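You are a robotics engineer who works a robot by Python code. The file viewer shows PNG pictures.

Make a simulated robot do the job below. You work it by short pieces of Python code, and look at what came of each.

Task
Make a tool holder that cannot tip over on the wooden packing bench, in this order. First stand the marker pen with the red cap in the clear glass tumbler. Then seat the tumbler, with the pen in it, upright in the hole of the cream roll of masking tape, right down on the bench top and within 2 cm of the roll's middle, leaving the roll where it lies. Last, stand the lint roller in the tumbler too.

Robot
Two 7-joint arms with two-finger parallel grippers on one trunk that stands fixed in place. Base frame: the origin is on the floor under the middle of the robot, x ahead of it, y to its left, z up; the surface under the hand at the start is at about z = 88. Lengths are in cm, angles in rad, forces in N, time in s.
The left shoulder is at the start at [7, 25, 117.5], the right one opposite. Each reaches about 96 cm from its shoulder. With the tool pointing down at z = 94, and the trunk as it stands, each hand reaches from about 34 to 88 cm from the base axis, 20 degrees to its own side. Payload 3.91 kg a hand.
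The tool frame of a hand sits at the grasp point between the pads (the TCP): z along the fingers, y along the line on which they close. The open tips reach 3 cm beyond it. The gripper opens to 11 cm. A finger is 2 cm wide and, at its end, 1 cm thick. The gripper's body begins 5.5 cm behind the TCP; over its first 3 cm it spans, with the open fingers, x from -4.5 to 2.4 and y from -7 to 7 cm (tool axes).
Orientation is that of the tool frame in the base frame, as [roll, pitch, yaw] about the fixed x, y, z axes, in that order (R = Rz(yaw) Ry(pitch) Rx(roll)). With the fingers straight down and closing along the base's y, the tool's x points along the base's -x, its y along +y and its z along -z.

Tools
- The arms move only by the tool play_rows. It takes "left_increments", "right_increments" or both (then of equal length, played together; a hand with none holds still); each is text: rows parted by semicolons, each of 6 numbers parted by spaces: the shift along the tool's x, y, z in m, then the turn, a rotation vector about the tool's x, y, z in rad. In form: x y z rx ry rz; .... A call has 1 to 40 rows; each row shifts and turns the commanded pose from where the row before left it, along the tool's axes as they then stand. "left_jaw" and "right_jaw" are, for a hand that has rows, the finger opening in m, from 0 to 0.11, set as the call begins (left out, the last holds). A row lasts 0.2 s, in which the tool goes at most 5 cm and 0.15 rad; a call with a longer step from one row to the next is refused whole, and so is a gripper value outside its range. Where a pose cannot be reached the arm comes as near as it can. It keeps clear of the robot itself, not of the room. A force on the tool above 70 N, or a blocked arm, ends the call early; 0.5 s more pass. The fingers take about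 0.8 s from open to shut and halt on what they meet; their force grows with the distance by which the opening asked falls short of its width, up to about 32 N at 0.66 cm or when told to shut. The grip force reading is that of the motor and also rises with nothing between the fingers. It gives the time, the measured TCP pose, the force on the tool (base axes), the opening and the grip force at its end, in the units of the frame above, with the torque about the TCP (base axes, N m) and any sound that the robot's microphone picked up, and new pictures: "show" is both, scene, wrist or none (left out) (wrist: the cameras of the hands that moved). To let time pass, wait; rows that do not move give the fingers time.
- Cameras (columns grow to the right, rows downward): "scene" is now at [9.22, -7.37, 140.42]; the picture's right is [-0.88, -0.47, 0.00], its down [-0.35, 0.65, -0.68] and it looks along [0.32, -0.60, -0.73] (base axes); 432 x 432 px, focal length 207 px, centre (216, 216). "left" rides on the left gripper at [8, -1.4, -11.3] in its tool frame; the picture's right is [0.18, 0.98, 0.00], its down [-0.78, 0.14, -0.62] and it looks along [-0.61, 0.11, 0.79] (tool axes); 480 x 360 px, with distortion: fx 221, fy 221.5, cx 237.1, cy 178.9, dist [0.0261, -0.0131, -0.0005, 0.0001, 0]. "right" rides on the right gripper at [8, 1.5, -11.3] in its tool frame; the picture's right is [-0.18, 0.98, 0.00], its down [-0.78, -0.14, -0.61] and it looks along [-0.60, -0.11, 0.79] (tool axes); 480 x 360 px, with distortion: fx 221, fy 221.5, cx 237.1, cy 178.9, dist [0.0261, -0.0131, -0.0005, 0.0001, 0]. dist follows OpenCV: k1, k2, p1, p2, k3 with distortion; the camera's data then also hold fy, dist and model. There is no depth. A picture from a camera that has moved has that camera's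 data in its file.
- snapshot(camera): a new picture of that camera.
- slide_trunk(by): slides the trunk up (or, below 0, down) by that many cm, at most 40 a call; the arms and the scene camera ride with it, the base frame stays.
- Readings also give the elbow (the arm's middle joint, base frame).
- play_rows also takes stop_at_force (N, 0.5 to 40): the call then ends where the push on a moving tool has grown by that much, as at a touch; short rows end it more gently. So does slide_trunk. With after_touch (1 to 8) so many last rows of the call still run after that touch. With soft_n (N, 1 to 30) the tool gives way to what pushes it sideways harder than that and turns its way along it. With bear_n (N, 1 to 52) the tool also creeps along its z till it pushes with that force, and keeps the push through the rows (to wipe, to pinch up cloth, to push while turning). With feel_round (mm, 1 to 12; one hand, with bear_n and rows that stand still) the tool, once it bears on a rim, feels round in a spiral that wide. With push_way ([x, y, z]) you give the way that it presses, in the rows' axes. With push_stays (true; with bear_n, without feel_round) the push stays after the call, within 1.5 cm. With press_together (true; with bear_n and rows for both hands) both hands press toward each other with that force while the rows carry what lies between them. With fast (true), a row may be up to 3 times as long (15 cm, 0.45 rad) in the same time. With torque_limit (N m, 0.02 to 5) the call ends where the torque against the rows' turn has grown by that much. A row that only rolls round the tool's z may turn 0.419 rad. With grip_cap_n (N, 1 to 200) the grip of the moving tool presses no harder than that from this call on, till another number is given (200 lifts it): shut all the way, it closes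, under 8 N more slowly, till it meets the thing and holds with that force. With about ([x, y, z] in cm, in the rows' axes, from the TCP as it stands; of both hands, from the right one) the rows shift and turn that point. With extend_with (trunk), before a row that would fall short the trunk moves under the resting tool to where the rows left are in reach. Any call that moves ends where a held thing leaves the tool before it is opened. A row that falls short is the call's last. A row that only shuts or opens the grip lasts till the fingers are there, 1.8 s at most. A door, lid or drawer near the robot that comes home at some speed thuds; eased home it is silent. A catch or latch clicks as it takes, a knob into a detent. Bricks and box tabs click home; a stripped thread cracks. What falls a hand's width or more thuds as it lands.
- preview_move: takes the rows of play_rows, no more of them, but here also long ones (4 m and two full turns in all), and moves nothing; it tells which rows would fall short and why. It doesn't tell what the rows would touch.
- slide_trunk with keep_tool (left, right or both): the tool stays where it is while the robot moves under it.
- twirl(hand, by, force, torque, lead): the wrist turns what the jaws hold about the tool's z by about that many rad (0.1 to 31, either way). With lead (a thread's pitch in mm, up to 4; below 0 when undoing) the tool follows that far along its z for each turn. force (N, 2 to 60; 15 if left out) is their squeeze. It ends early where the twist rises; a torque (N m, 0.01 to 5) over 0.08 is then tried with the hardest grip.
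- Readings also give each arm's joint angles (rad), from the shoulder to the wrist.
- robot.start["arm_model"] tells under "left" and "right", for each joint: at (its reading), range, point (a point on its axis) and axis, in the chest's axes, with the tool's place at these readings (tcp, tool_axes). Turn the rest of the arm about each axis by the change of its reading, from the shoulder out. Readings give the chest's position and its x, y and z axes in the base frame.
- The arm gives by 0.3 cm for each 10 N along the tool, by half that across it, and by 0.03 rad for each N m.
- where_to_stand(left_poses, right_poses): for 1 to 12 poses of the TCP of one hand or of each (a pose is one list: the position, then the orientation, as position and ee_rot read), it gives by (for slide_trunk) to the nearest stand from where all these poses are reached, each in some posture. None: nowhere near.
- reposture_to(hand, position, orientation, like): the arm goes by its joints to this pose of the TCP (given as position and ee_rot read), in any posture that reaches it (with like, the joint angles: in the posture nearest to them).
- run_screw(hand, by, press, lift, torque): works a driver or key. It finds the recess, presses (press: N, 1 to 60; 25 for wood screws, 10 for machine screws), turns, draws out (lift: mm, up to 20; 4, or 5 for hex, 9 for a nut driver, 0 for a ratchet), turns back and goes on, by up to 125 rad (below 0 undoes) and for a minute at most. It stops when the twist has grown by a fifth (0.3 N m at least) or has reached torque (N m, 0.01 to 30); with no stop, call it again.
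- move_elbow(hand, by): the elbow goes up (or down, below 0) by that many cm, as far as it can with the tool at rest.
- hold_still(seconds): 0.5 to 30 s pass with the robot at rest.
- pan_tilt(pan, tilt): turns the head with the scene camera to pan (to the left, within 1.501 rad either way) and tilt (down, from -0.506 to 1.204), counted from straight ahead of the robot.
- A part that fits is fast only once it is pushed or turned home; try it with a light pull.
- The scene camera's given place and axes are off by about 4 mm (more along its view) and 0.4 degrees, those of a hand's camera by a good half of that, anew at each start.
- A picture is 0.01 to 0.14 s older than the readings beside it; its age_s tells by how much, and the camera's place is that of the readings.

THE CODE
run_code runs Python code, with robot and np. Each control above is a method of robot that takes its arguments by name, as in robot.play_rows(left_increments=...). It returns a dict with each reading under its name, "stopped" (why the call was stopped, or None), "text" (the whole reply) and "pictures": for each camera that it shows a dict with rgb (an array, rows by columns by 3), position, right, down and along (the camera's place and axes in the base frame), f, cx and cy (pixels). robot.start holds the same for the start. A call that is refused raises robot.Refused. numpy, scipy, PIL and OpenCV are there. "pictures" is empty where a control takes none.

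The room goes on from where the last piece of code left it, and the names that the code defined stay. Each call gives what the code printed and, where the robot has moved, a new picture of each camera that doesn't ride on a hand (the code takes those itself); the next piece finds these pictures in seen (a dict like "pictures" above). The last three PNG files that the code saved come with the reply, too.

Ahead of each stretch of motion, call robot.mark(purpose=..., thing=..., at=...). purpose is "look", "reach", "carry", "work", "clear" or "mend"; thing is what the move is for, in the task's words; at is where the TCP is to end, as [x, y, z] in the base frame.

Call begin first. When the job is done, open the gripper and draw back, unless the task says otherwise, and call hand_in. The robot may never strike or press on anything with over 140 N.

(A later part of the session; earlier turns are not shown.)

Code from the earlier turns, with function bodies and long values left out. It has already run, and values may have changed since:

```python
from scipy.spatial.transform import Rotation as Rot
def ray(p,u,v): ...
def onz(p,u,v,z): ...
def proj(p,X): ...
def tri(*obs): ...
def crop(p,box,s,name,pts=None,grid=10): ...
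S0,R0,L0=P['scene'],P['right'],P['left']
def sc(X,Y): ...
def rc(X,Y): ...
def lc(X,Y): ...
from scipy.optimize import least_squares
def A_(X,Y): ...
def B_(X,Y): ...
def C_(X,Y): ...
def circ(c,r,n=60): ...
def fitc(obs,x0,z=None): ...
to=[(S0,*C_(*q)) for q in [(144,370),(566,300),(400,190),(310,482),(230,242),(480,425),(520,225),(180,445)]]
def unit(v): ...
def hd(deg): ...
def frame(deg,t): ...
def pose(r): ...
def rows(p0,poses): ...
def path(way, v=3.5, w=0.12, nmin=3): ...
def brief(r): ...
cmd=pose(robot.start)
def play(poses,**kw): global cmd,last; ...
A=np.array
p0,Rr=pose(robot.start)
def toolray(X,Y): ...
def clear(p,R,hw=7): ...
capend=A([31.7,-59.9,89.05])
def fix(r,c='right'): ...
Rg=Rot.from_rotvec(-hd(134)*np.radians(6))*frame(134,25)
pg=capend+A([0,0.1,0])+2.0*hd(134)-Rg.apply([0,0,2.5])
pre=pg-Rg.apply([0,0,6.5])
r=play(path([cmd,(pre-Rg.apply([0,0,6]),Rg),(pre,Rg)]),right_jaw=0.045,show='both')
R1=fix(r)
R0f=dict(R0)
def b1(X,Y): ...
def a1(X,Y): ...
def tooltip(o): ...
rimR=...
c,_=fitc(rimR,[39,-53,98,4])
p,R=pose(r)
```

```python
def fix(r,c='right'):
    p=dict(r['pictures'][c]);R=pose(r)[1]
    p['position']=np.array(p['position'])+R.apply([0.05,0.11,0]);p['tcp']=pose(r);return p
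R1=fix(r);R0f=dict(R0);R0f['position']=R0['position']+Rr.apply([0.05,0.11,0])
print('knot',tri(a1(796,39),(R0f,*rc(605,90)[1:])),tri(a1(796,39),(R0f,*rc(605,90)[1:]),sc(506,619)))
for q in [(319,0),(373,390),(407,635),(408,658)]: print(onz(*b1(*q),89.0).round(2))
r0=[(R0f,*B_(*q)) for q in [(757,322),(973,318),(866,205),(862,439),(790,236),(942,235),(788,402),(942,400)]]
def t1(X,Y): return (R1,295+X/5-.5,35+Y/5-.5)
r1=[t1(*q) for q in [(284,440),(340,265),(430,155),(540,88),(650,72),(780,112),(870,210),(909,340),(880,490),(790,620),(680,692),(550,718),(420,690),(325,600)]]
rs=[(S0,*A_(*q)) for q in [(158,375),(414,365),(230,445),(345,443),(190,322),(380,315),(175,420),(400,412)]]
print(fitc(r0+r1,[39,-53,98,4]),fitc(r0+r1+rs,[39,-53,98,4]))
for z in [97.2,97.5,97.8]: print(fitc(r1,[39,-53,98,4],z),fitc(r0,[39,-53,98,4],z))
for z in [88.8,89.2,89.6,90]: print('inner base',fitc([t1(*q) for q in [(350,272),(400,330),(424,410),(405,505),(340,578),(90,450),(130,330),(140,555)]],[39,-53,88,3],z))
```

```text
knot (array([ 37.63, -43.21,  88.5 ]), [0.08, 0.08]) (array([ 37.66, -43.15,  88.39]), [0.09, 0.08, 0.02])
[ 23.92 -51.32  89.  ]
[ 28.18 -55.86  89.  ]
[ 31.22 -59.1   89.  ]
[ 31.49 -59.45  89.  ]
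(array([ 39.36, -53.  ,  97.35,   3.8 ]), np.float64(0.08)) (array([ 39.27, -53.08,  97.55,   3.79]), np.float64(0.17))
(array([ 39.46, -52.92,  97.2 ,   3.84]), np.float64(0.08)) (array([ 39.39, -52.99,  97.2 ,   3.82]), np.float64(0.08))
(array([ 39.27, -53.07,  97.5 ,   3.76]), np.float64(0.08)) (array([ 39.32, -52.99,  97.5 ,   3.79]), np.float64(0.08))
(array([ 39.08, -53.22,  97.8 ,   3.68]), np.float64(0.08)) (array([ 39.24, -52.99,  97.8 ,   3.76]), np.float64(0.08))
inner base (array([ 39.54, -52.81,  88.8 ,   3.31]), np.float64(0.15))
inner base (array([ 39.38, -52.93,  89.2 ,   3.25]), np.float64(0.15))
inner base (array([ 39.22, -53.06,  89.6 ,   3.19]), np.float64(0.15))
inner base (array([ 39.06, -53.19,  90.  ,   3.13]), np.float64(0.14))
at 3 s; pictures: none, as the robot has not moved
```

```python
cmd=(pose(r)[0]*0.8+cmd[0]*0.2,cmd[1])
TC=A([39.35,-53.0,97.4])
capend=A([31.45,-59.4,88.95]);dp=hd(133.2)
Rg=Rot.from_rotvec(-dp*np.radians(2))*frame(133.2,20)
pg=capend+2.0*dp-Rg.apply([0,0,2.5])
low=min((pg+Rg.apply([-1,y,3]))[2] for y in(-2.6,2.6));pg[2]+=88.15-low
print(pg,clear(pg,Rg,5.45),clear(pg+[0,0,1.5],Rg,5.45))
robot.mark(purpose='reach',thing='marker pen with the red cap',at=pg.round(1).tolist())
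r=play(path([cmd,(pg-Rg.apply([0,0,2.5]),Rg),(pg,Rg)],v=1.0),right_jaw=0.034,stop_at_force=4,show='wrist')
R2=fix(r);crop(R2,(120,40,400,240),4,'a.png',grid=20)
```

```text
[ 30.60646209 -58.62149159  91.39991104] 1.03 1.2
{'stopped': None, 'time': 6.8, 'right_position': [30.62, -58.52, 91.58], 'right_ee_rot': [3.105, -0.347, 2.337], 'right_wrist_force': [-0.6, 0.1, 0.5], 'right_ft_torque': [-0.05, 0.0, -0.02], 'right_width': 3.42, 'right_finger_force': 0.0, 'right_joint angles': [0.389, 1.937, -0.935, 1.909, 2.065, -1.204, 0.716], 'right_elbow': [3.25, -62.86, 129.8], 'chest position': [0.25, -0.24, 117.43]}
  > right joints allow a turn about the tool's z of: [2.793, -3.665]
err [0.01 0.1  0.18] [-0.002 -0.001 -0.   ]
at 7 s; pictures: scene, a.png
```

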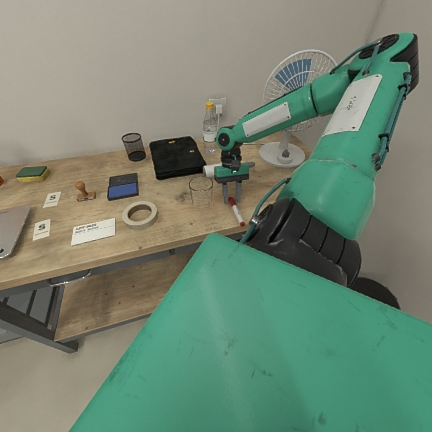

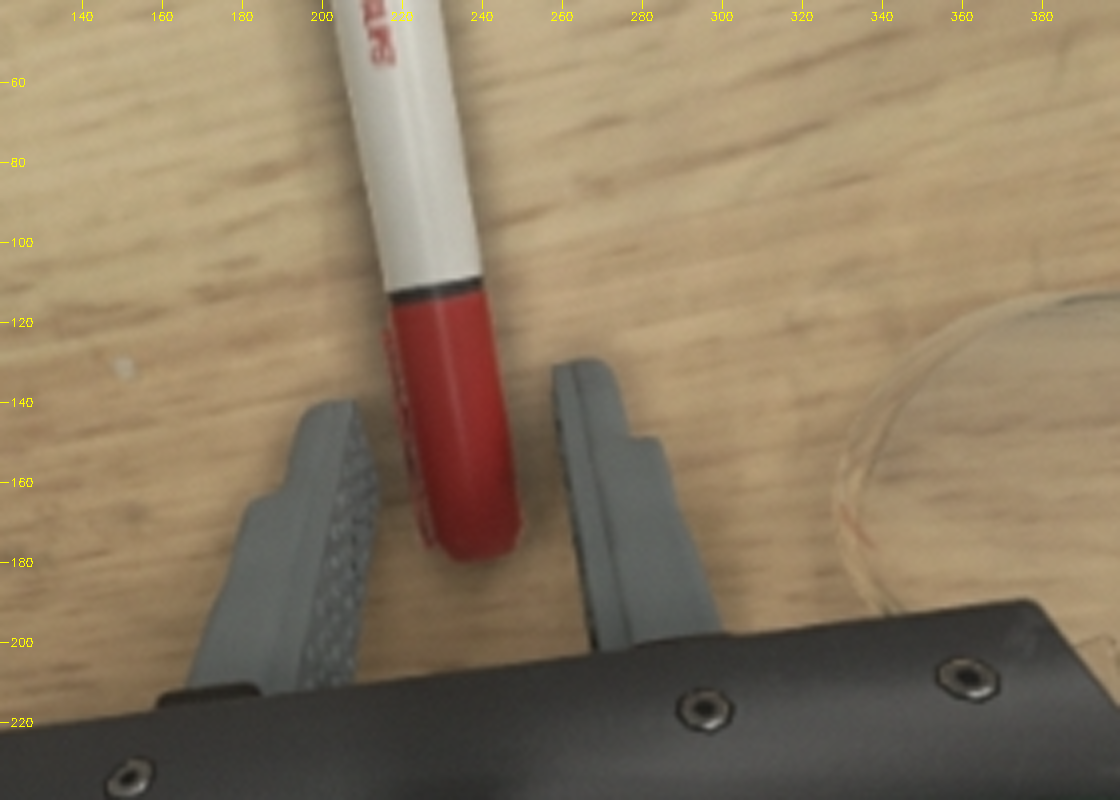

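```python
def a2(X,Y): return (R2,120+X/4-.5,40+Y/4-.5)
print(tri(b1(63,478),a2(124,368)),tri(b1(373,389),a2(437,290)),tri(b1(336,183),a2(384,66)))
p,R=pose(r);print([(p+R.apply([x,y,3])).round(2) for x in(-1,1) for y in(-1.7,1.7)])
for z in [88.8,89,89.2]: print(np.linalg.norm(onz(*a2(386,285),z)-onz(*a2(482,273),z)))
```

```text
(array([ 23.98, -60.48,  87.93]), [0.02, 0.02]) (array([ 28.22, -55.92,  89.39]), [0.0, 0.0]) (array([ 25.79, -53.59,  89.47]), [0.04, 0.04])
[array([ 29.41, -59.55,  88.36]), array([ 31.88, -57.22,  88.48]), array([ 28.1 , -58.19,  89.04]), array([ 30.58, -55.87,  89.16])]
1.6849568859884765
1.6640527360145294
1.6431485860405808
at 7 s; pictures: none, as the robot has not moved
```

```python
r=play([(cmd[0]-[0,0,0.3],cmd[1])],stop_at_force=4)
r=play([cmd],right_jaw=0.0,grip_cap_n=20,show='wrist')
R3=fix(r);crop(R3,(120,0,400,240),4,'a.png',grid=20)
```

```text
{'stopped': None, 'time': 7.3, 'right_position': [30.69, -58.5, 91.27], 'right_ee_rot': [3.105, -0.35, 2.336], 'right_wrist_force': [0.2, 0.9, 0.4], 'right_ft_torque': [-0.01, 0.04, -0.01], 'right_width': 3.42, 'right_finger_force': 0.0, 'right_joint angles': [0.386, 1.932, -0.935, 1.908, 2.061, -1.201, 0.717], 'right_elbow': [3.08, -63.2, 129.72], 'chest position': [0.25, -0.23, 117.43]}
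  > right joints allow a turn about the tool's z of: [2.793, -3.665]
err [0.08 0.12 0.17] [ 0.     0.001 -0.001]
{'stopped': None, 'time': 8.4, 'right_position': [30.67, -58.52, 91.24], 'right_ee_rot': [3.106, -0.349, 2.333], 'right_wrist_force': [0.2, 0.3, 0.8], 'right_ft_torque': [0.0, -0.03, -0.01], 'right_width': 1.92, 'right_finger_force': 18.5, 'right_joint angles': [0.384, 1.932, -0.935, 1.908, 2.058, -1.201, 0.721], 'right_elbow': [3.08, -63.2, 129.72], 'chest position': [0.25, -0.22, 117.43]}
  > right joints allow a turn about the tool's z of: [2.793, -3.665]
err [0.06 0.1  0.14] [-0.001  0.001 -0.004]
at 8 s; pictures: scene, a.png
```

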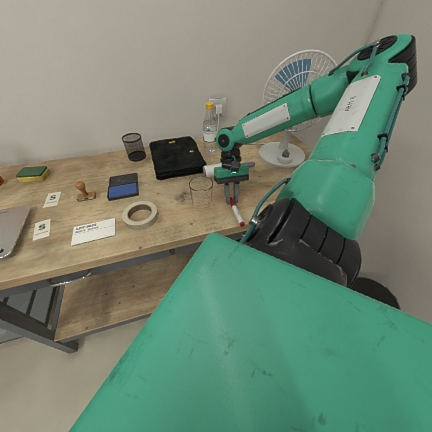

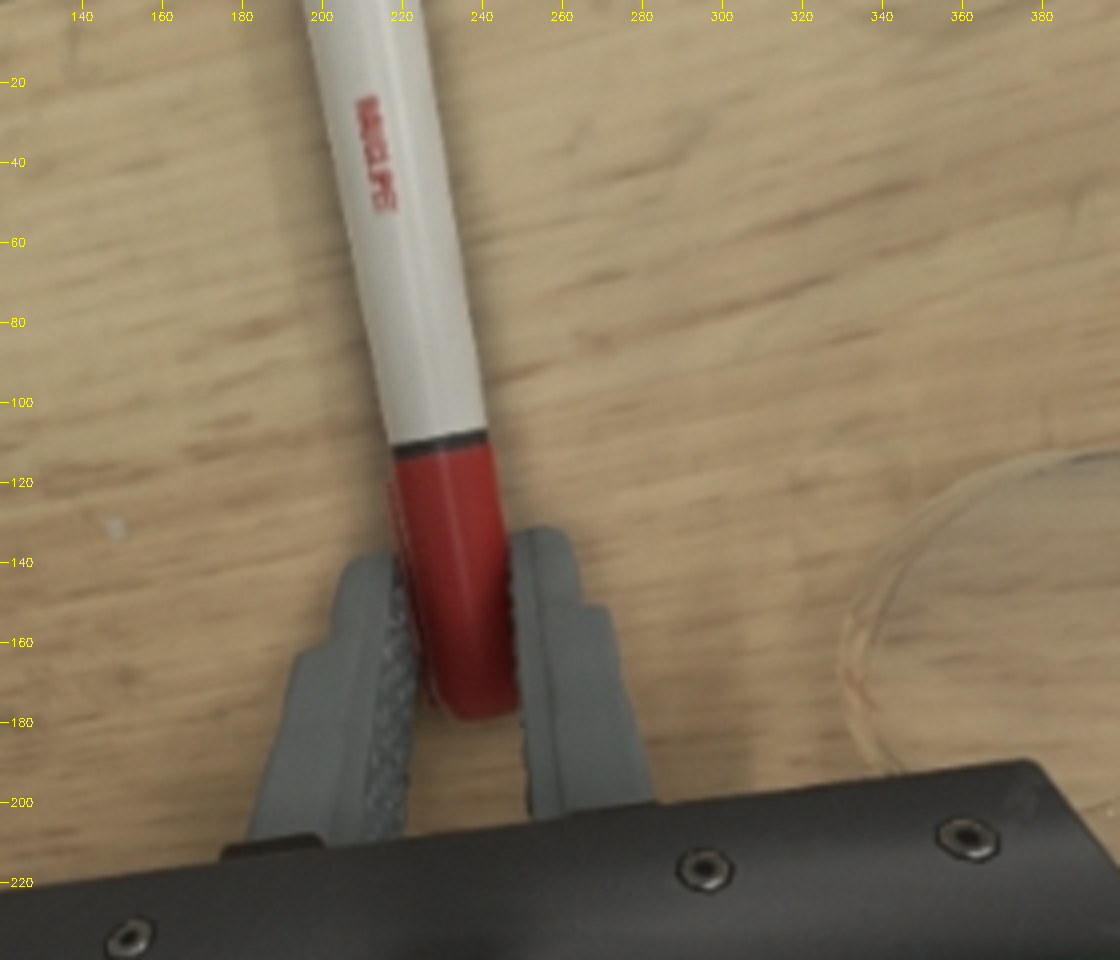

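```python
cmd=(cmd[0]+[0.06,0.1,0.15],cmd[1])
p,R=cmd
foot_t=R.inv().apply(A([31.45,-59.4,88.77])+13.2*dp-p);top_t=R.inv().apply(A([31.45,-59.4,88.77])-p);foot_t[1]=top_t[1]=0.08
print(foot_t,top_t)
Rp=frame(133.2,-50)
pa=TC+[0,0,2.2]-Rp.apply(foot_t)
way=[cmd,(p+[0,0,9],R),(p*0.6+pa*0.4+[0,0,14],frame(133.2,-25)),(pa,Rp)]
ps=path(way)
for q,Q in ps:
    f=q+Q.apply(foot_t);print(q.round(1),f.round(1),np.linalg.norm((f-TC)[:2]).round(1),clear(q,Q,5.45))
print(robot.preview_move(right_increments=rows(cmd,ps))['text'])
```

```text
[10.45083476  0.08        6.44012951] [-1.95310784  0.08        1.92546362]
[ 30.7 -58.5  92.4] [ 22.6 -49.6  89.9] 17.1 0.92
[ 30.7 -58.5  94.7] [ 22.7 -49.6  92.1] 17.0 2.28
[ 31.  -58.4  98.2] [ 23.  -49.6  94.9] 16.7 5.37
[ 31.4 -58.2 101.6] [ 23.7 -49.7  97.3] 16.0 9.01
[ 32.  -57.9 104.6] [ 24.7 -49.9  99. ] 15.0 12.47
[ 32.6 -57.7 106.8] [ 25.8 -50.2  99.9] 13.9 14.93
[ 33.3 -57.4 108.6] [ 27.1 -50.5 100.6] 12.5 16.35
[ 34.1 -57.1 110. ] [ 28.6 -50.9 101. ] 11.0 17.31
[ 35.1 -56.6 111.1] [ 30.3 -51.3 101.1] 9.2 17.83
[ 36.3 -56.1 111.7] [ 32.3 -51.8 101. ] 7.2 17.94
[ 37.6 -55.6 112.1] [ 34.5 -52.2 100.7] 4.9 17.67
[ 39.  -55.  112.1] [ 36.8 -52.6 100.2] 2.5 17.03
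[ 40.  -54.6 111.9] [ 38.5 -52.9  99.8] 0.9 16.41
[ 40.5 -54.4 111.7] [ 39.4 -53.   99.6] 0.0 16.04
every row is in reach
at 8 s; pictures: scene
```

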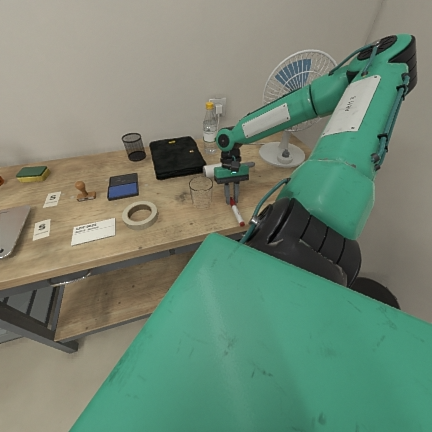

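```python
robot.mark(purpose='carry',thing='marker pen with the red cap',at=[40.0,-53.7,101.6])
r=play(ps,show='both')
R4=fix(r);S4=r['pictures']['scene'];p,R=pose(r)
pen=np.array([p+R.apply(foot_t*a+top_t*(1-a)) for a in np.linspace(0,1,14)])
crop(R4,(0,0,480,360),2,'a.png',grid=20,pts=np.r_[pen,circ(TC,3.8)])
crop(S4,(150,90,270,230),7,'b.png',pts=np.r_[pen,circ(TC,3.8)])
```

```text
{'stopped': None, 'time': 12.3, 'right_position': [40.54, -54.38, 111.53], 'right_ee_rot': [3.139, 0.872, 2.32], 'right_wrist_force': [0.6, -0.1, -0.6], 'right_ft_torque': [-0.01, 0.01, -0.01], 'right_width': 1.92, 'right_finger_force': 18.4, 'right_joint angles': [0.403, 2.206, -0.515, 2.44, 0.967, -1.098, 1.78], 'right_elbow': [-0.44, -57.64, 139.57], 'chest position': [0.23, -0.18, 117.43]}
  > right joints allow a turn about the tool's z of: [1.396, -5.061]
err [ 0.03 -0.02 -0.22] [ 0.002 -0.001 -0.003]
at 12 s; pictures: scene, a.png, b.png
```

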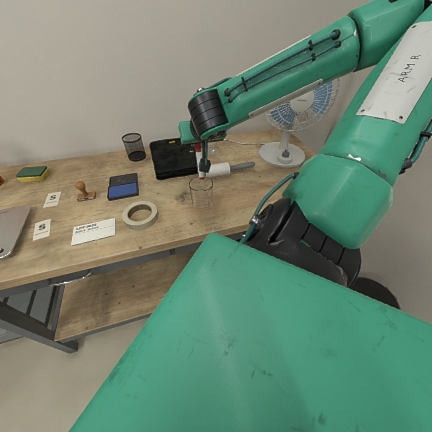

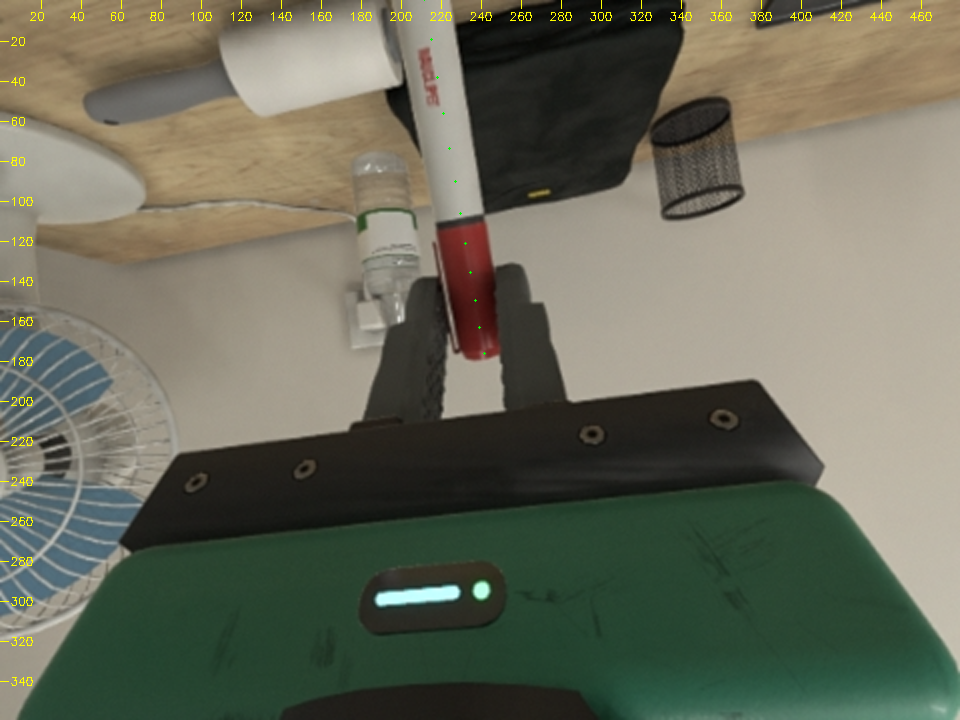

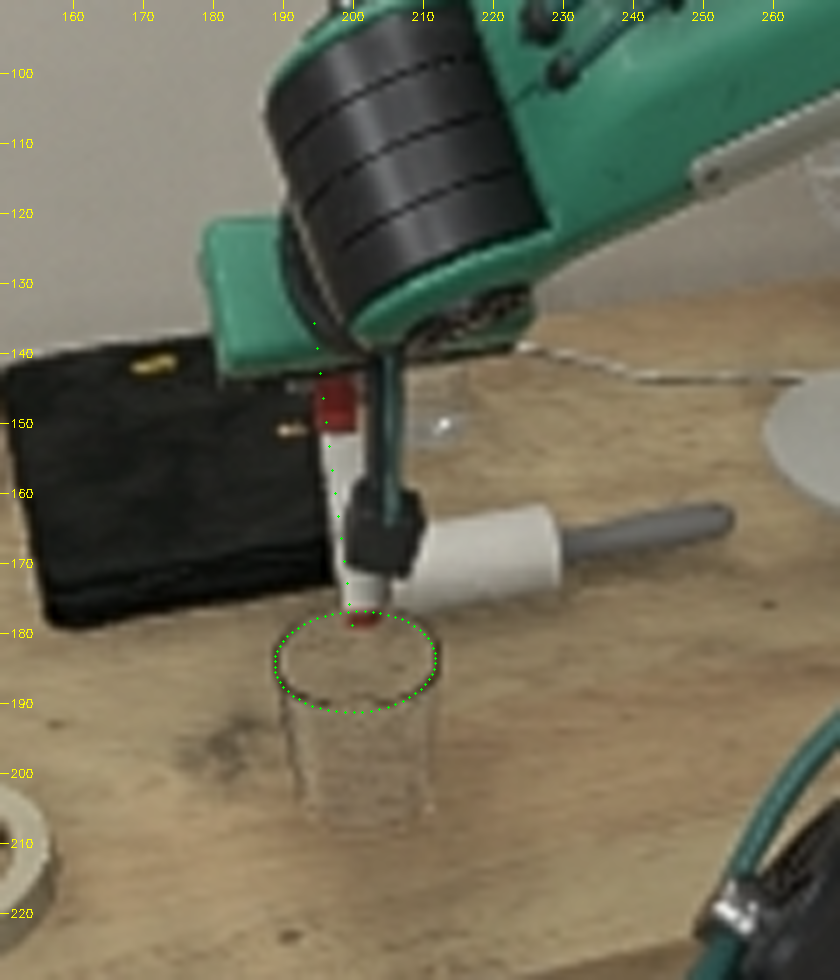

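```python
cmd=(cmd[0]+[0.0,0,-0.15],cmd[1])
Rq=frame(133.2,-40.5)
def at_foot(off,z,R): return (A([TC[0],TC[1],z])+off*dp-R.apply(foot_t),R)
r=play(path([cmd,at_foot(1.0,95,frame(133.2,-45)),at_foot(1.8,90.9,Rq)],v=2.5))
r=play(path([cmd,at_foot(2.05,89.1,Rq)],v=0.35),stop_at_force=2.0,show='both')
R5=fix(r);S5=r['pictures']['scene'];p,R=pose(r);print('foot',p+R.apply(foot_t),'finger',p+R.apply([1,0,3]))
pen=np.array([p+R.apply(foot_t*a+top_t*(1-a)) for a in np.linspace(0,1,14)])
crop(R5,(0,0,480,360),2,'a.png',grid=20,pts=np.r_[pen,circ(TC,3.8)])
crop(S5,(150,110,270,230),7,'b.png',pts=np.r_[pen,circ(TC,3.8)])
```

```text
{'stopped': None, 'time': 14.1, 'right_position': [40.52, -54.47, 102.52], 'right_ee_rot': [3.138, 0.705, 2.317], 'right_wrist_force': [0.7, 0.1, -0.5], 'right_ft_torque': [0.0, 0.01, 0.0], 'right_width': 1.92, 'right_finger_force': 18.4, 'right_joint angles': [0.293, 2.072, -0.6, 2.391, 0.915, -1.059, 1.799], 'right_elbow': [3.31, -60.59, 135.6], 'chest position': [0.25, -0.19, 117.39]}
  > right joints allow a turn about the tool's z of: [1.396, -5.236]
err [-0.12  0.02 -0.06] [ 0.003 -0.001 -0.005]
{'stopped': "stopped in row 7 (right hand): the force on the tool changed by as much as was asked; the commanded pose now lies on the row's line, as far along as the tool got", 'time': 16.0, 'right_position': [40.45, -54.34, 101.5], 'right_ee_rot': [3.142, 0.704, 2.32], 'right_wrist_force': [-0.8, 0.1, 0.8], 'right_ft_torque': [-0.01, 0.06, -0.02], 'right_width': 1.92, 'right_finger_force': 18.1, 'right_joint angles': [0.281, 2.044, -0.613, 2.393, 0.874, -1.073, 1.819], 'right_elbow': [3.91, -61.12, 134.3], 'chest position': [0.25, -0.2, 117.38]}
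  > right joints allow a turn about the tool's z of: [1.396, -5.411]
  > stopped in row 7 (right hand): the force on the tool changed by as much as was asked; the commanded pose now lies on the row's line, as far along as the tool got
err [-0.02 -0.04  0.72] [ 0.002  0.002 -0.005]
foot [ 37.92020527 -51.50649994  89.82639596] finger [ 41.25244895 -55.2045405   98.56595068]
at 16 s; pictures: scene, a.png, b.png
```

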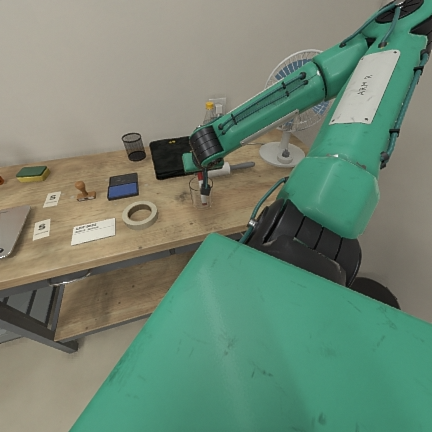

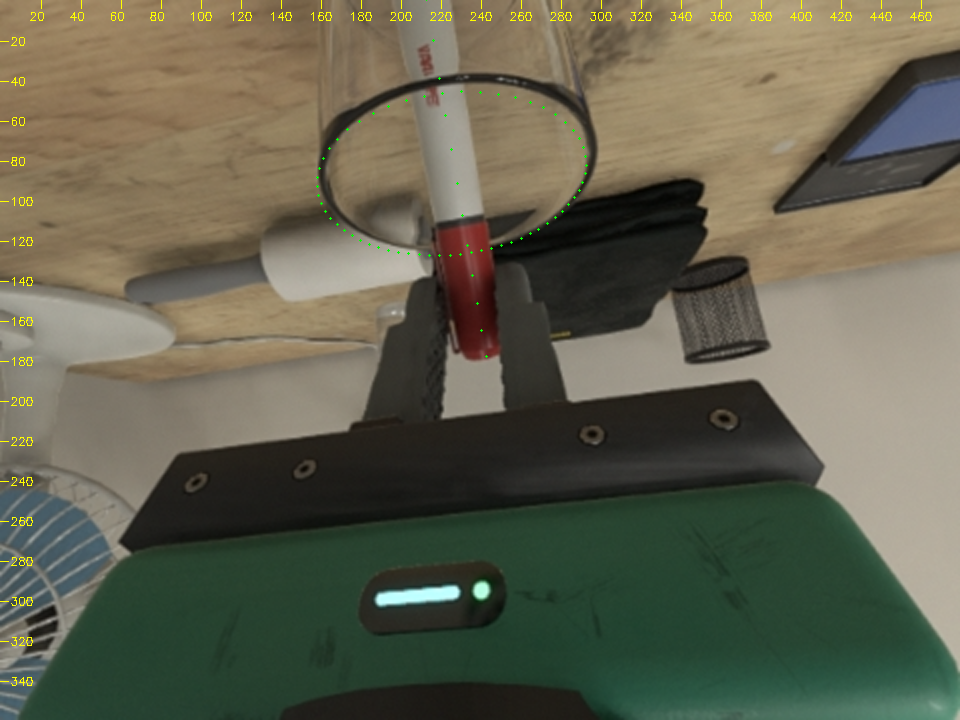

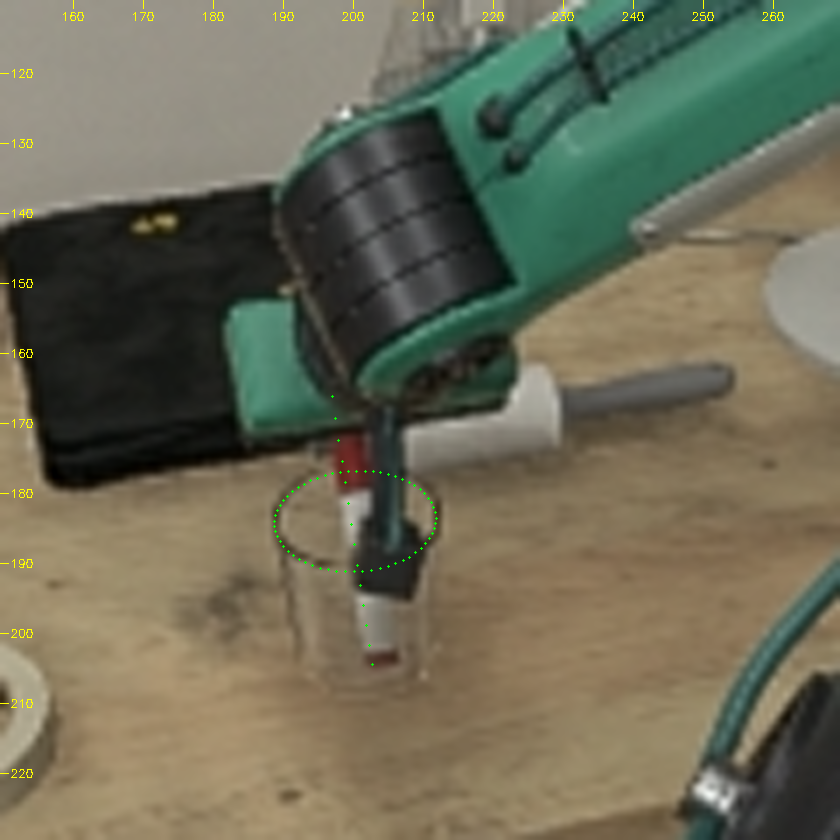

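```python
robot.mark(purpose='clear',thing='marker pen with the red cap',at=cmd[0].round(1).tolist())
r=play([cmd],right_jaw=0.105,show='both')
R6=fix(r);S6=r['pictures']['scene']
crop(R6,(130,0,330,180),5,'a.png')
crop(S6,(150,110,270,230),7,'b.png')
```

```text
{'stopped': None, 'time': 17.0, 'right_position': [40.47, -54.4, 101.36], 'right_ee_rot': [-3.141, 0.708, 2.323], 'right_wrist_force': [0.3, -1.5, 0.4], 'right_ft_torque': [0.0, 0.02, 0.03], 'right_width': 10.55, 'right_finger_force': 0.0, 'right_joint angles': [0.281, 2.044, -0.614, 2.396, 0.869, -1.077, 1.822], 'right_elbow': [3.91, -61.12, 134.3], 'chest position': [0.25, -0.19, 117.39]}
  > right joints allow a turn about the tool's z of: [1.396, -5.411]
err [ 0.02 -0.06 -0.14] [-0.003 -0.003  0.003]
at 17 s; pictures: scene, a.png, b.png
```

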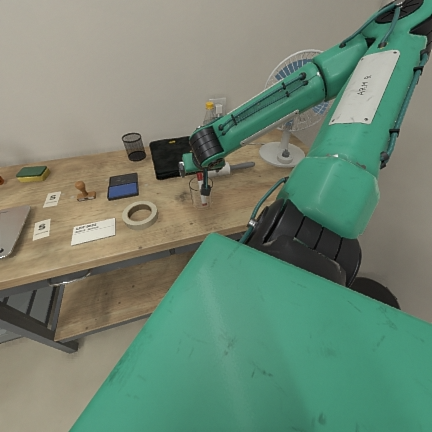

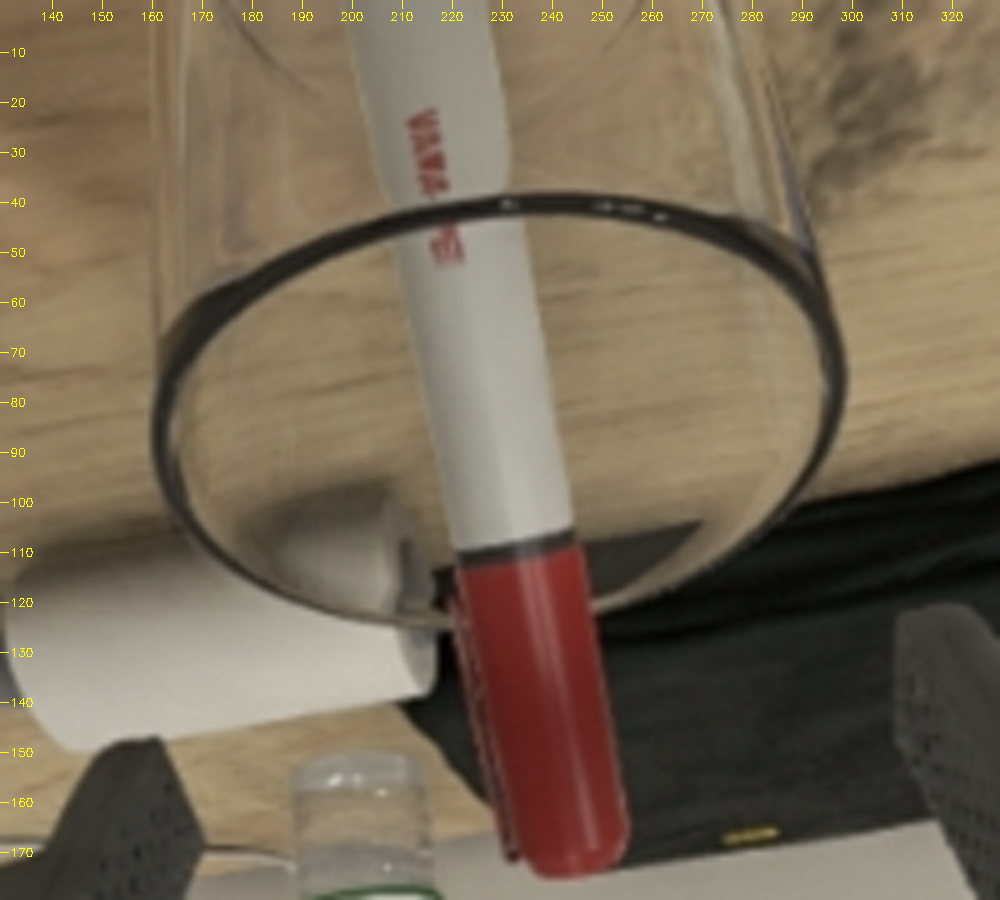

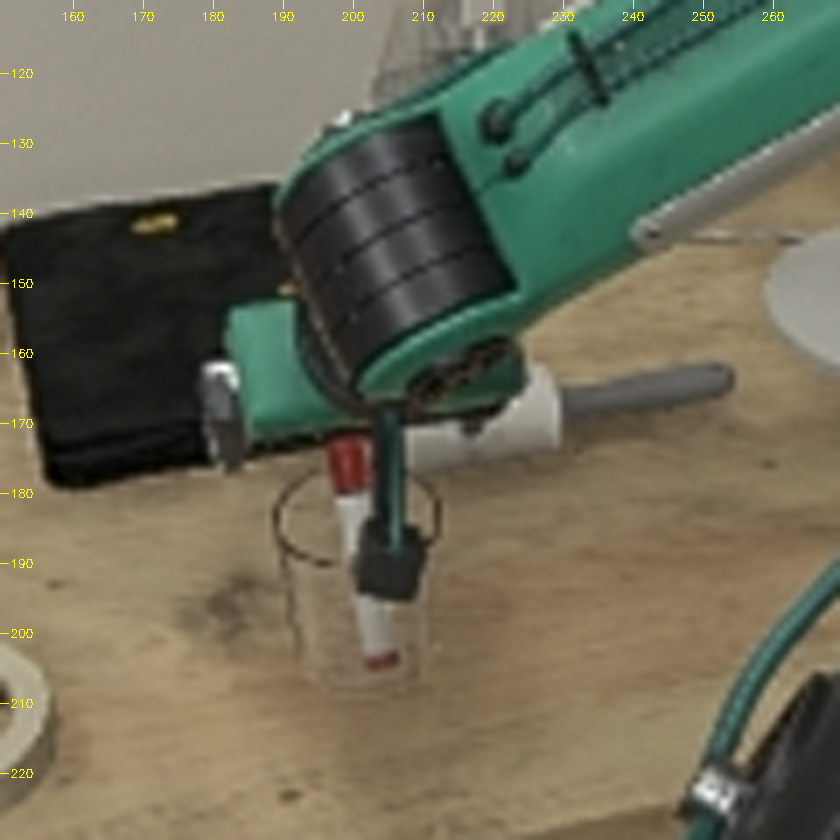

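```python
def t6(X,Y): return (R6,130+X/5-.5,Y/5-.5)
r6=[t6(*q) for q in [(162,440),(185,345),(250,278),(350,232),(450,209),(560,202),(680,217),(770,255),(820,315),(837,385),(815,465),(750,535),(650,592),(430,620),(320,612),(230,568),(180,505)]]
for z in [97,97.2,97.4]: print(fitc(r6,[39,-53,98,4],z))
print(fitc(r6+r1,[39,-53,98,4]),fitc(r6+r1+r0,[39,-53,98,4]))
def tR(X,Y): return (R0f,290+X/9-.5,90+Y/9-.5)
def tL(X,Y): return (L0,X/9-.5,Y/9-.5)
oR=[tR(*q) for q in [(142,460),(165,365),(235,265),(340,195),(480,161),(590,185),(655,250),(674,330),(660,420),(620,500),(165,545),(230,606)]]
oL=[tL(*q) for q in [(352,5),(380,100),(391,200),(375,305),(310,380),(200,412),(80,398),(5,368)]]
for z in [90.2,90.5,90.8]: print(fitc(oR,[54,-38,90,5],z),fitc(oL,[54,-38,90,5],z),fitc(to,[54,-38,90,5],z))
print(fitc(oR+oL+to,[54,-38,90,5]))
```

```text
(array([ 39.75, -53.02,  97.  ,   3.96]), np.float64(0.16))
(array([ 39.56, -52.77,  97.2 ,   3.86]), np.float64(0.16))
(array([ 39.38, -52.53,  97.4 ,   3.75]), np.float64(0.15))
(array([ 39.57, -52.87,  97.13,   3.88]), np.float64(0.15)) (array([ 39.53, -52.89,  97.14,   3.87]), np.float64(0.21))
(array([ 54.41, -37.27,  90.2 ,   5.67]), np.float64(0.16)) (array([ 54.63, -37.18,  90.2 ,   5.76]), np.float64(0.05)) (array([ 54.74, -38.01,  90.2 ,   5.67]), np.float64(0.11))
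(array([ 54.24, -37.38,  90.5 ,   5.63]), np.float64(0.16)) (array([ 54.59, -36.93,  90.5 ,   5.72]), np.float64(0.05)) (array([ 54.47, -37.83,  90.5 ,   5.64]), np.float64(0.11))
(array([ 54.06, -37.5 ,  90.8 ,   5.59]), np.float64(0.16)) (array([ 54.55, -36.69,  90.8 ,   5.67]), np.float64(0.05)) (array([ 54.2 , -37.65,  90.8 ,   5.61]), np.float64(0.1))
(array([ 54.51, -37.41,  90.4 ,   5.77]), np.float64(0.57))
at 17 s; pictures: none, as the robot has not moved
```

```python
TC=A([39.55,-52.85,97.15])
cmd=(pose(r)[0],frame(133.0,-40.5))
Rq=frame(133,-40)
pt=A([TC[0],TC[1],94.5])-Rq.apply([0,0,0.8])
robot.mark(purpose='reach',thing='clear glass tumbler',at=pt.round(1).tolist())
r=play(path([cmd,(pt,Rq)],v=2.0),show='wrist')
R7=fix(r);crop(R7,(0,0,480,360),2,'a.png',grid=20,pts=np.r_[circ(TC,3.86),circ([TC[0],TC[1],87.95],3.45)])
```

```text
{'stopped': None, 'time': 18.7, 'right_position': [39.18, -52.47, 95.18], 'right_ee_rot': [-3.142, 0.698, 2.32], 'right_wrist_force': [-0.4, 0.8, 0.3], 'right_ft_torque': [0.02, 0.01, 0.01], 'right_width': 10.55, 'right_finger_force': 0.0, 'right_joint angles': [0.213, 1.904, -0.688, 2.429, 0.66, -1.161, 1.941], 'right_elbow': [5.89, -63.24, 129.07], 'chest position': [0.25, -0.2, 117.39]}
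  > right joints allow a turn about the tool's z of: [1.222, -5.76]
err [-0.02  0.    0.07] [ 0.    -0.    -0.001]
at 19 s; pictures: scene, a.png
```

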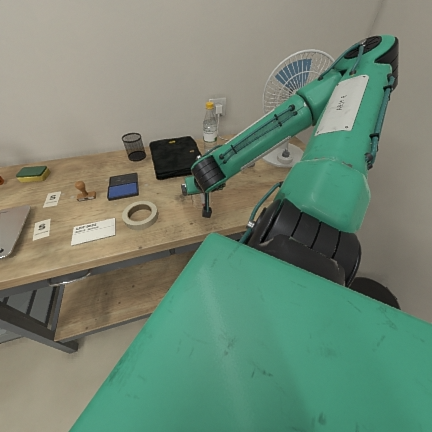

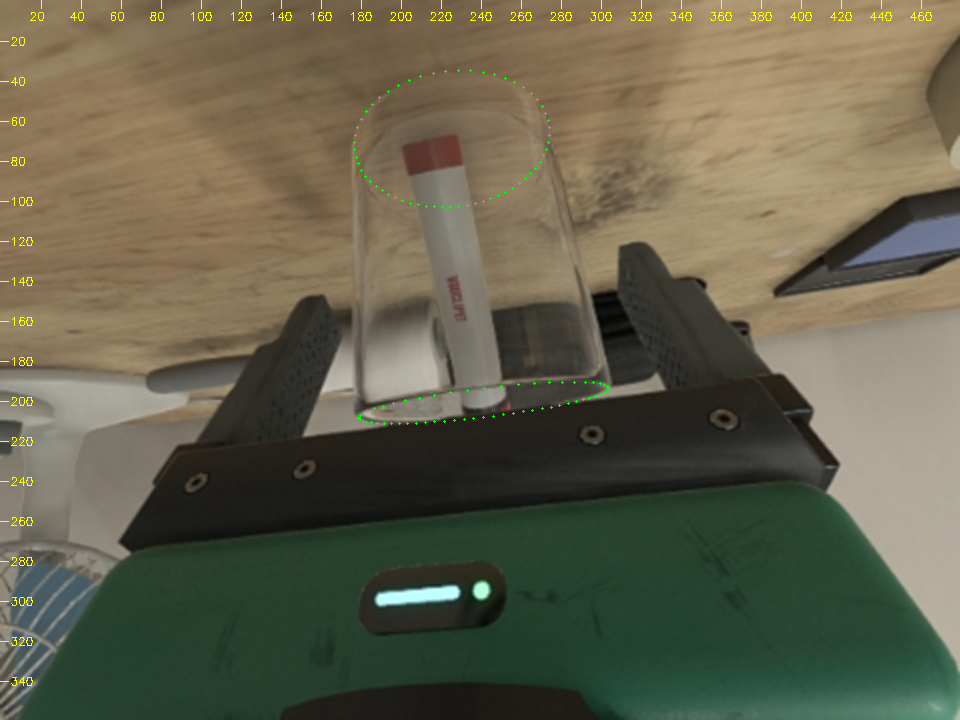

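```python
r=play([cmd],right_jaw=0.0,grip_cap_n=22,show='wrist')
R8=fix(r);p,R=pose(r)
base_t=R.inv().apply(A([TC[0],TC[1],87.95])-p);base_t[1]=0
rim_t=R.inv().apply(TC-p);rim_t[1]=0
crop(R8,(140,10,340,220),4,'b.png',grid=20)
if 7.0<r['right_width']<8.1 and not r['stopped']:
    TP=A([54.4,-37.4,90.35])
    goal=A([TP[0],TP[1],87.95])-Rq.apply(base_t)
    robot.mark(purpose='carry',thing='clear glass tumbler with the pen in it',at=goal.round(1).tolist())
    p=cmd[0]
    r=play(path([cmd,(p+[0,0,5.5],Rq),(goal*0.9+p*0.1+[0,0,5.8],Rq),(goal+[0,0,3.5],Rq)],v=2.6),show='both')
    R9=fix(r);S9=r['pictures']['scene'];p,R=pose(r)
    crop(R9,(120,0,360,220),4,'a.png',grid=20,pts=np.r_[circ(TP,3.8),circ(TP,5.65),circ(p+R.apply(base_t),3.45,120)])
    crop(R9,(120,0,340,140),5,'c.png')
```

```text
{'stopped': None, 'time': 20.4, 'right_position': [39.23, -52.46, 95.15], 'right_ee_rot': [-3.139, 0.698, 2.322], 'right_wrist_force': [-0.2, 0.4, -0.8], 'right_ft_torque': [-0.01, 0.05, 0.0], 'right_width': 7.72, 'right_finger_force': 21.1, 'right_joint angles': [0.213, 1.899, -0.682, 2.428, 0.661, -1.168, 1.937], 'right_elbow': [5.97, -63.29, 129.07], 'chest position': [0.27, -0.22, 117.38]}
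  > right joints allow a turn about the tool's z of: [1.222, -5.76]
err [0.03 0.01 0.04] [-0.001  0.002 -0.001]
{'stopped': None, 'time': 23.3, 'right_position': [54.03, -37.03, 98.67], 'right_ee_rot': [-3.141, 0.698, 2.322], 'right_wrist_force': [0.6, 0.5, -2.7], 'right_ft_torque': [-0.01, 0.02, -0.01], 'right_width': 7.72, 'right_finger_force': 21.0, 'right_joint angles': [0.784, 0.946, -0.744, 2.201, 0.531, -2.012, 1.532], 'right_elbow': [25.35, -56.82, 101.0], 'chest position': [0.49, -0.14, 117.25]}
  > right joints allow a turn about the tool's z of: [1.396, -4.887]
err [-0.03  0.    0.02] [-0.  0.  0.]
at 23 s; pictures: scene, b.png, a.png, c.png
```

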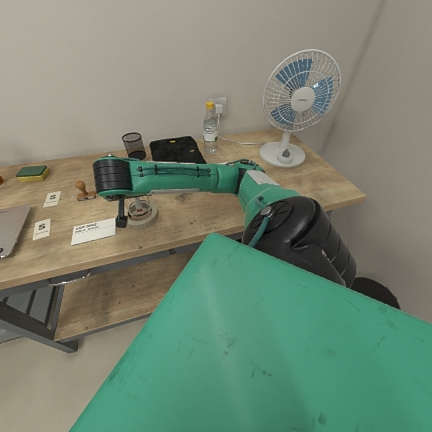

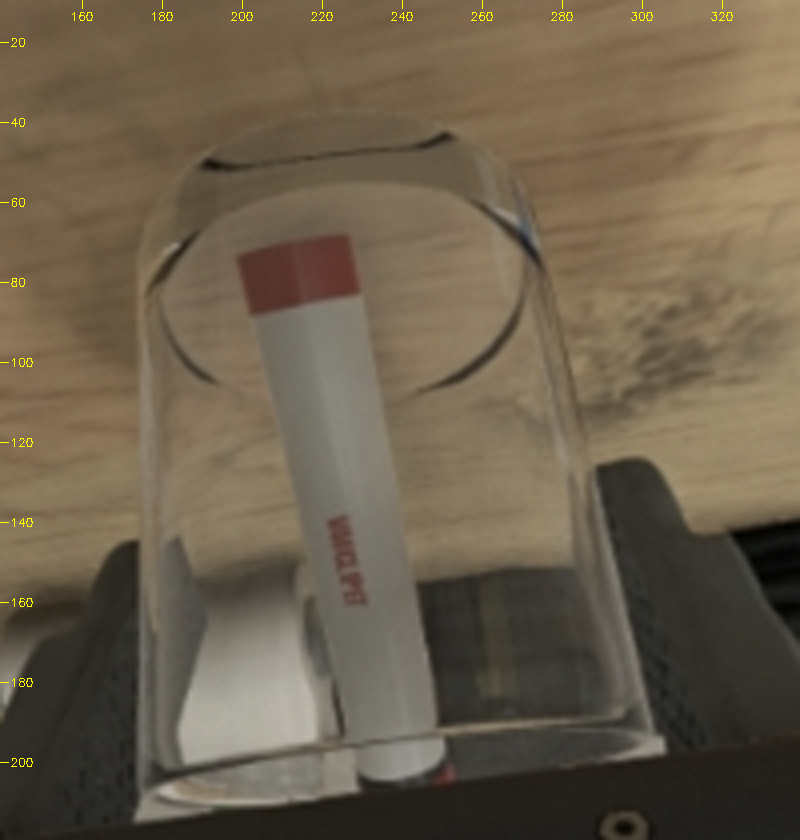

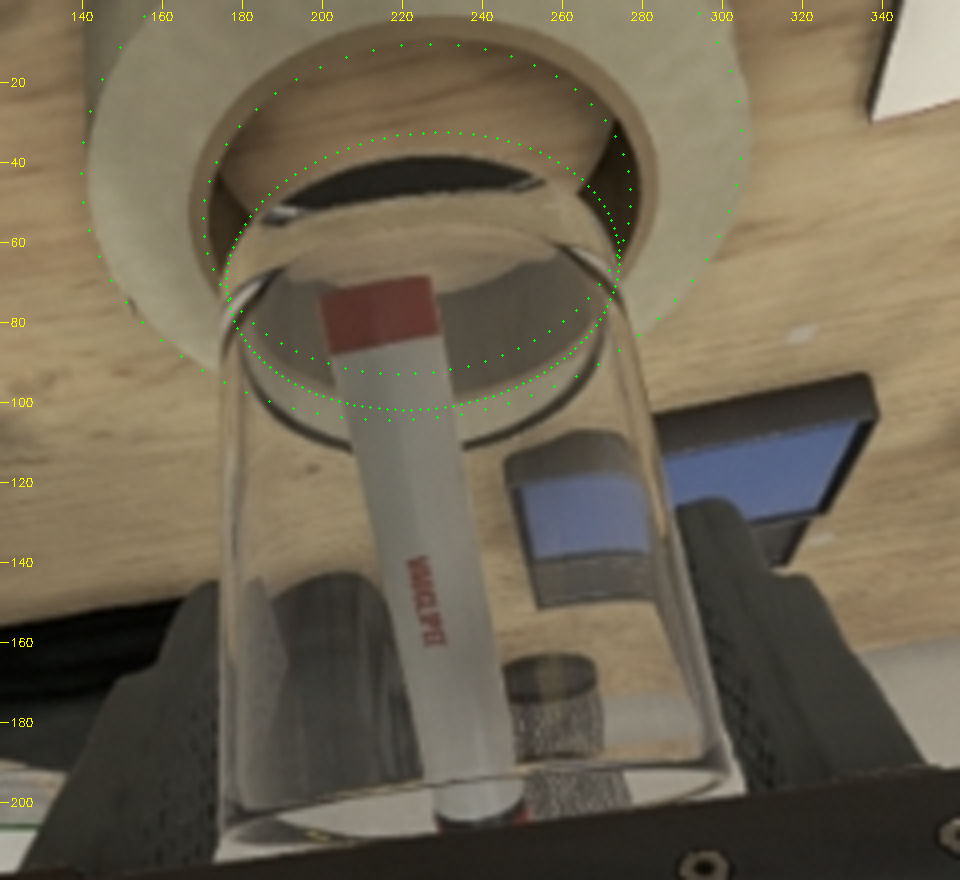

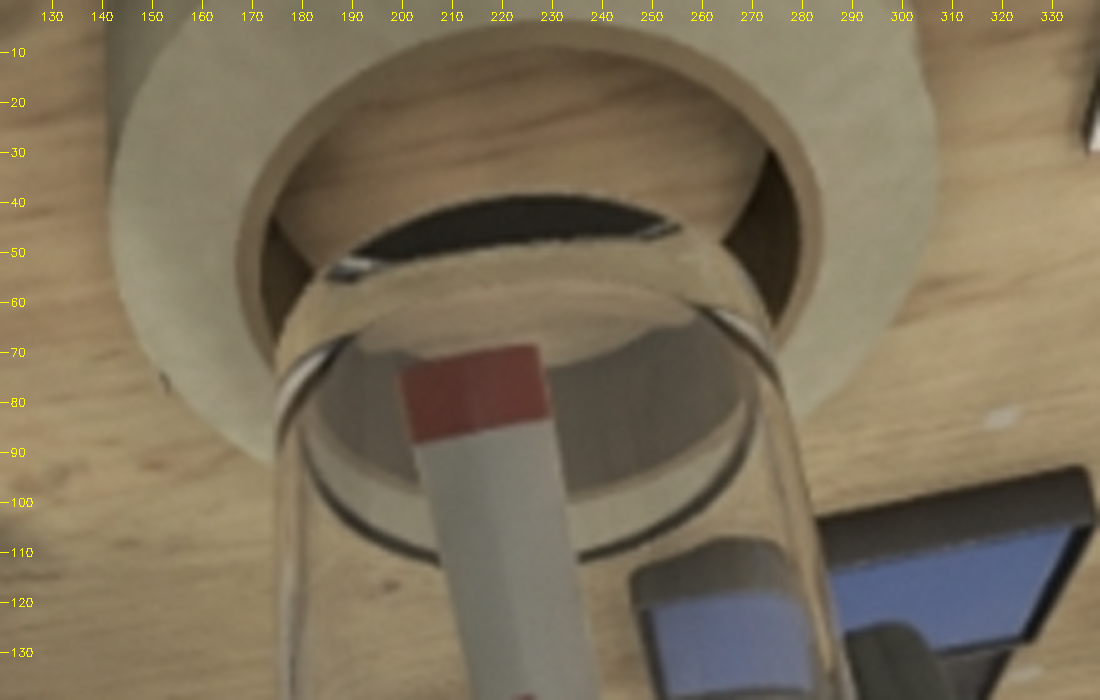

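```python
def t9(X,Y): return (R9,120+X/5-.5,Y/5-.5)
hi_=[t9(*q) for q in [(260,275),(273,213),(320,150),(400,85),(480,55),(560,47),(650,62),(720,100),(770,148),(800,225),(795,290),(775,335),(272,335)]]
ho_=[t9(*q) for q in [(112,215),(125,130),(160,50),(125,305),(190,400),(260,455),(940,160),(925,70),(925,255),(870,345),(805,415)]]
hb_=[t9(*q) for q in [(274,214),(312,268),(724,240),(752,195),(769,150)]]
for z in [90.2,90.35,90.5]: print(fitc(hi_,[54,-38,90,4],z),fitc(ho_,[54,-38,90,4],z))
print(fitc(hb_,[54,-38,88,4],87.95))
bb=[t9(*q) for q in [(280,335),(315,280),(380,235),(450,205),(540,192),(620,200),(690,228),(740,275),(768,330)]]
for z in [91.3,91.5,91.7]: print('base',fitc(bb,[54,-38,90,4],z))
M=robot.start['arm_model']['right']
def fk(q,ch=A([0.3,-0.2,117.4])):
    T=np.eye(4);pts=[]
    for i in range(7):
        Ri=Rot.from_rotvec(unit(M['axis'][i])*(q[i]-M['at'][i])).as_matrix();pt_=A(M['point'][i])
        pts.append(T[:3,:3]@pt_+T[:3,3])
        Ti=np.eye(4);Ti[:3,:3]=Ri;Ti[:3,3]=pt_-Ri@pt_;T=T@Ti
    Cx=A(robot.start['chest axes']).T
    return ch+Cx@(T[:3,:3]@A(M['tcp'])+T[:3,3]),Rot.from_matrix(Cx@T[:3,:3]@A(M['tool_axes']).T),ch+A(pts)@Cx.T
q=A(r['right_joint angles']);a,b,c_=fk(q);print(a,b.as_euler('xyz'),c_.round(1))
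def ik(p,R,q0,ezv):
    def f(q):
        a,b,c=fk(q);return np.r_[a-p,20*(b*R.inv()).as_rotvec(),0.3*(c[3,2]-ezv)]
    s=least_squares(f,q0);return s.x,np.abs(s.fun).max()
for deg in [133,145,160]:
    q0=q.copy();Rx=frame(deg,-40);g=A([TP[0],TP[1],87.95])-Rx.apply(base_t)
    for e in [96,101,108,115,122,129]:
        q0,er=ik(g,Rx,q0,e);print(deg,e,q0.round(2),round(er,2),fk(q0)[2][3].round(0))
```

```text
(array([ 54.63, -37.46,  90.2 ,   3.89]), np.float64(0.07)) (array([ 54.55, -37.33,  90.2 ,   5.7 ]), np.float64(0.06))
(array([ 54.52, -37.32,  90.35,   3.84]), np.float64(0.07)) (array([ 54.44, -37.2 ,  90.35,   5.63]), np.float64(0.06))
(array([ 54.42, -37.18,  90.5 ,   3.8 ]), np.float64(0.07)) (array([ 54.34, -37.06,  90.5 ,   5.56]), np.float64(0.06))
(array([ 54.44, -37.23,  87.95,   3.81]), np.float64(0.01))
base (array([ 54.68, -38.07,  91.3 ,   3.64]), np.float64(0.04))
base (array([ 54.53, -37.85,  91.5 ,   3.58]), np.float64(0.04))
base (array([ 54.37, -37.63,  91.7 ,   3.51]), np.float64(0.03))
[ 53.56127795 -36.91867236  99.05783564] [3.13957541 0.70347191 2.31936292] [[  6.9 -17.4 117.4]
 [  6.9 -25.  117.4]
 [ 11.9 -34.7 112.5]
 [ 25.3 -56.6 101.1]
 [ 32.8 -48.  104.7]
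 [ 45.2 -27.9 113.6]
 [ 47.6 -30.5 109.4]]
133 96 [ 0.6   0.86 -0.61  2.17  0.37 -1.98  1.43] 0.0 [ 24. -54.  96.]
133 101 [ 0.76  0.97 -0.83  2.17  0.5  -1.92  1.58] 0.0 [ 24. -57. 101.]
133 108 [ 1.07  1.07 -1.21  2.17  0.64 -1.81  1.76] 0.0 [ 26. -59. 108.]
133 115 [ 1.46  1.09 -1.67  2.17  0.76 -1.68  1.92] 0.0 [ 27. -60. 115.]
133 122 [ 1.83  1.03 -2.11  2.17  0.85 -1.53  2.06] 0.0 [ 28. -58. 122.]
133 129 [ 2.09  0.9  -2.45  2.17  0.93 -1.36  2.19] 0.0 [ 30. -56. 129.]
145 96 [ 0.51  0.9  -0.52  2.21  0.42 -1.83  1.26] 0.0 [ 21. -56.  96.]
145 101 [ 0.66  1.02 -0.73  2.21  0.51 -1.76  1.4 ] 0.0 [ 22. -58. 101.]
145 108 [ 0.99  1.14 -1.14  2.21  0.62 -1.65  1.58] 0.0 [ 23. -60. 108.]
145 115 [ 1.44  1.17 -1.66  2.21  0.71 -1.53  1.73] 0.0 [ 24. -61. 115.]
145 122 [ 1.86  1.11 -2.15  2.21  0.78 -1.39  1.88] 0.0 [ 26. -60. 122.]
145 129 [ 2.15  0.97 -2.52  2.21  0.83 -1.24  2.03] 0.0 [ 28. -57. 129.]
160 96 [ 0.39  0.95 -0.38  2.24  0.51 -1.64  1.02] 0.0 [ 18. -57.  96.]
160 101 [ 0.52  1.08 -0.58  2.24  0.58 -1.56  1.15] 0.0 [ 18. -60. 101.]
160 108 [ 0.85  1.22 -0.99  2.24  0.65 -1.44  1.32] 0.0 [ 19. -62. 108.]
160 115 [ 1.4   1.27 -1.62  2.24  0.7  -1.32  1.48] 0.0 [ 21. -63. 115.]
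160 122 [ 1.93  1.2  -2.23  2.24  0.73 -1.19  1.64] 0.0 [ 22. -62. 122.]
160 129 [ 2.24  1.05 -2.62  2.24  0.73 -1.04  1.82] 0.0 [ 24. -59. 129.]
at 23 s; pictures: none, as the robot has not moved
```

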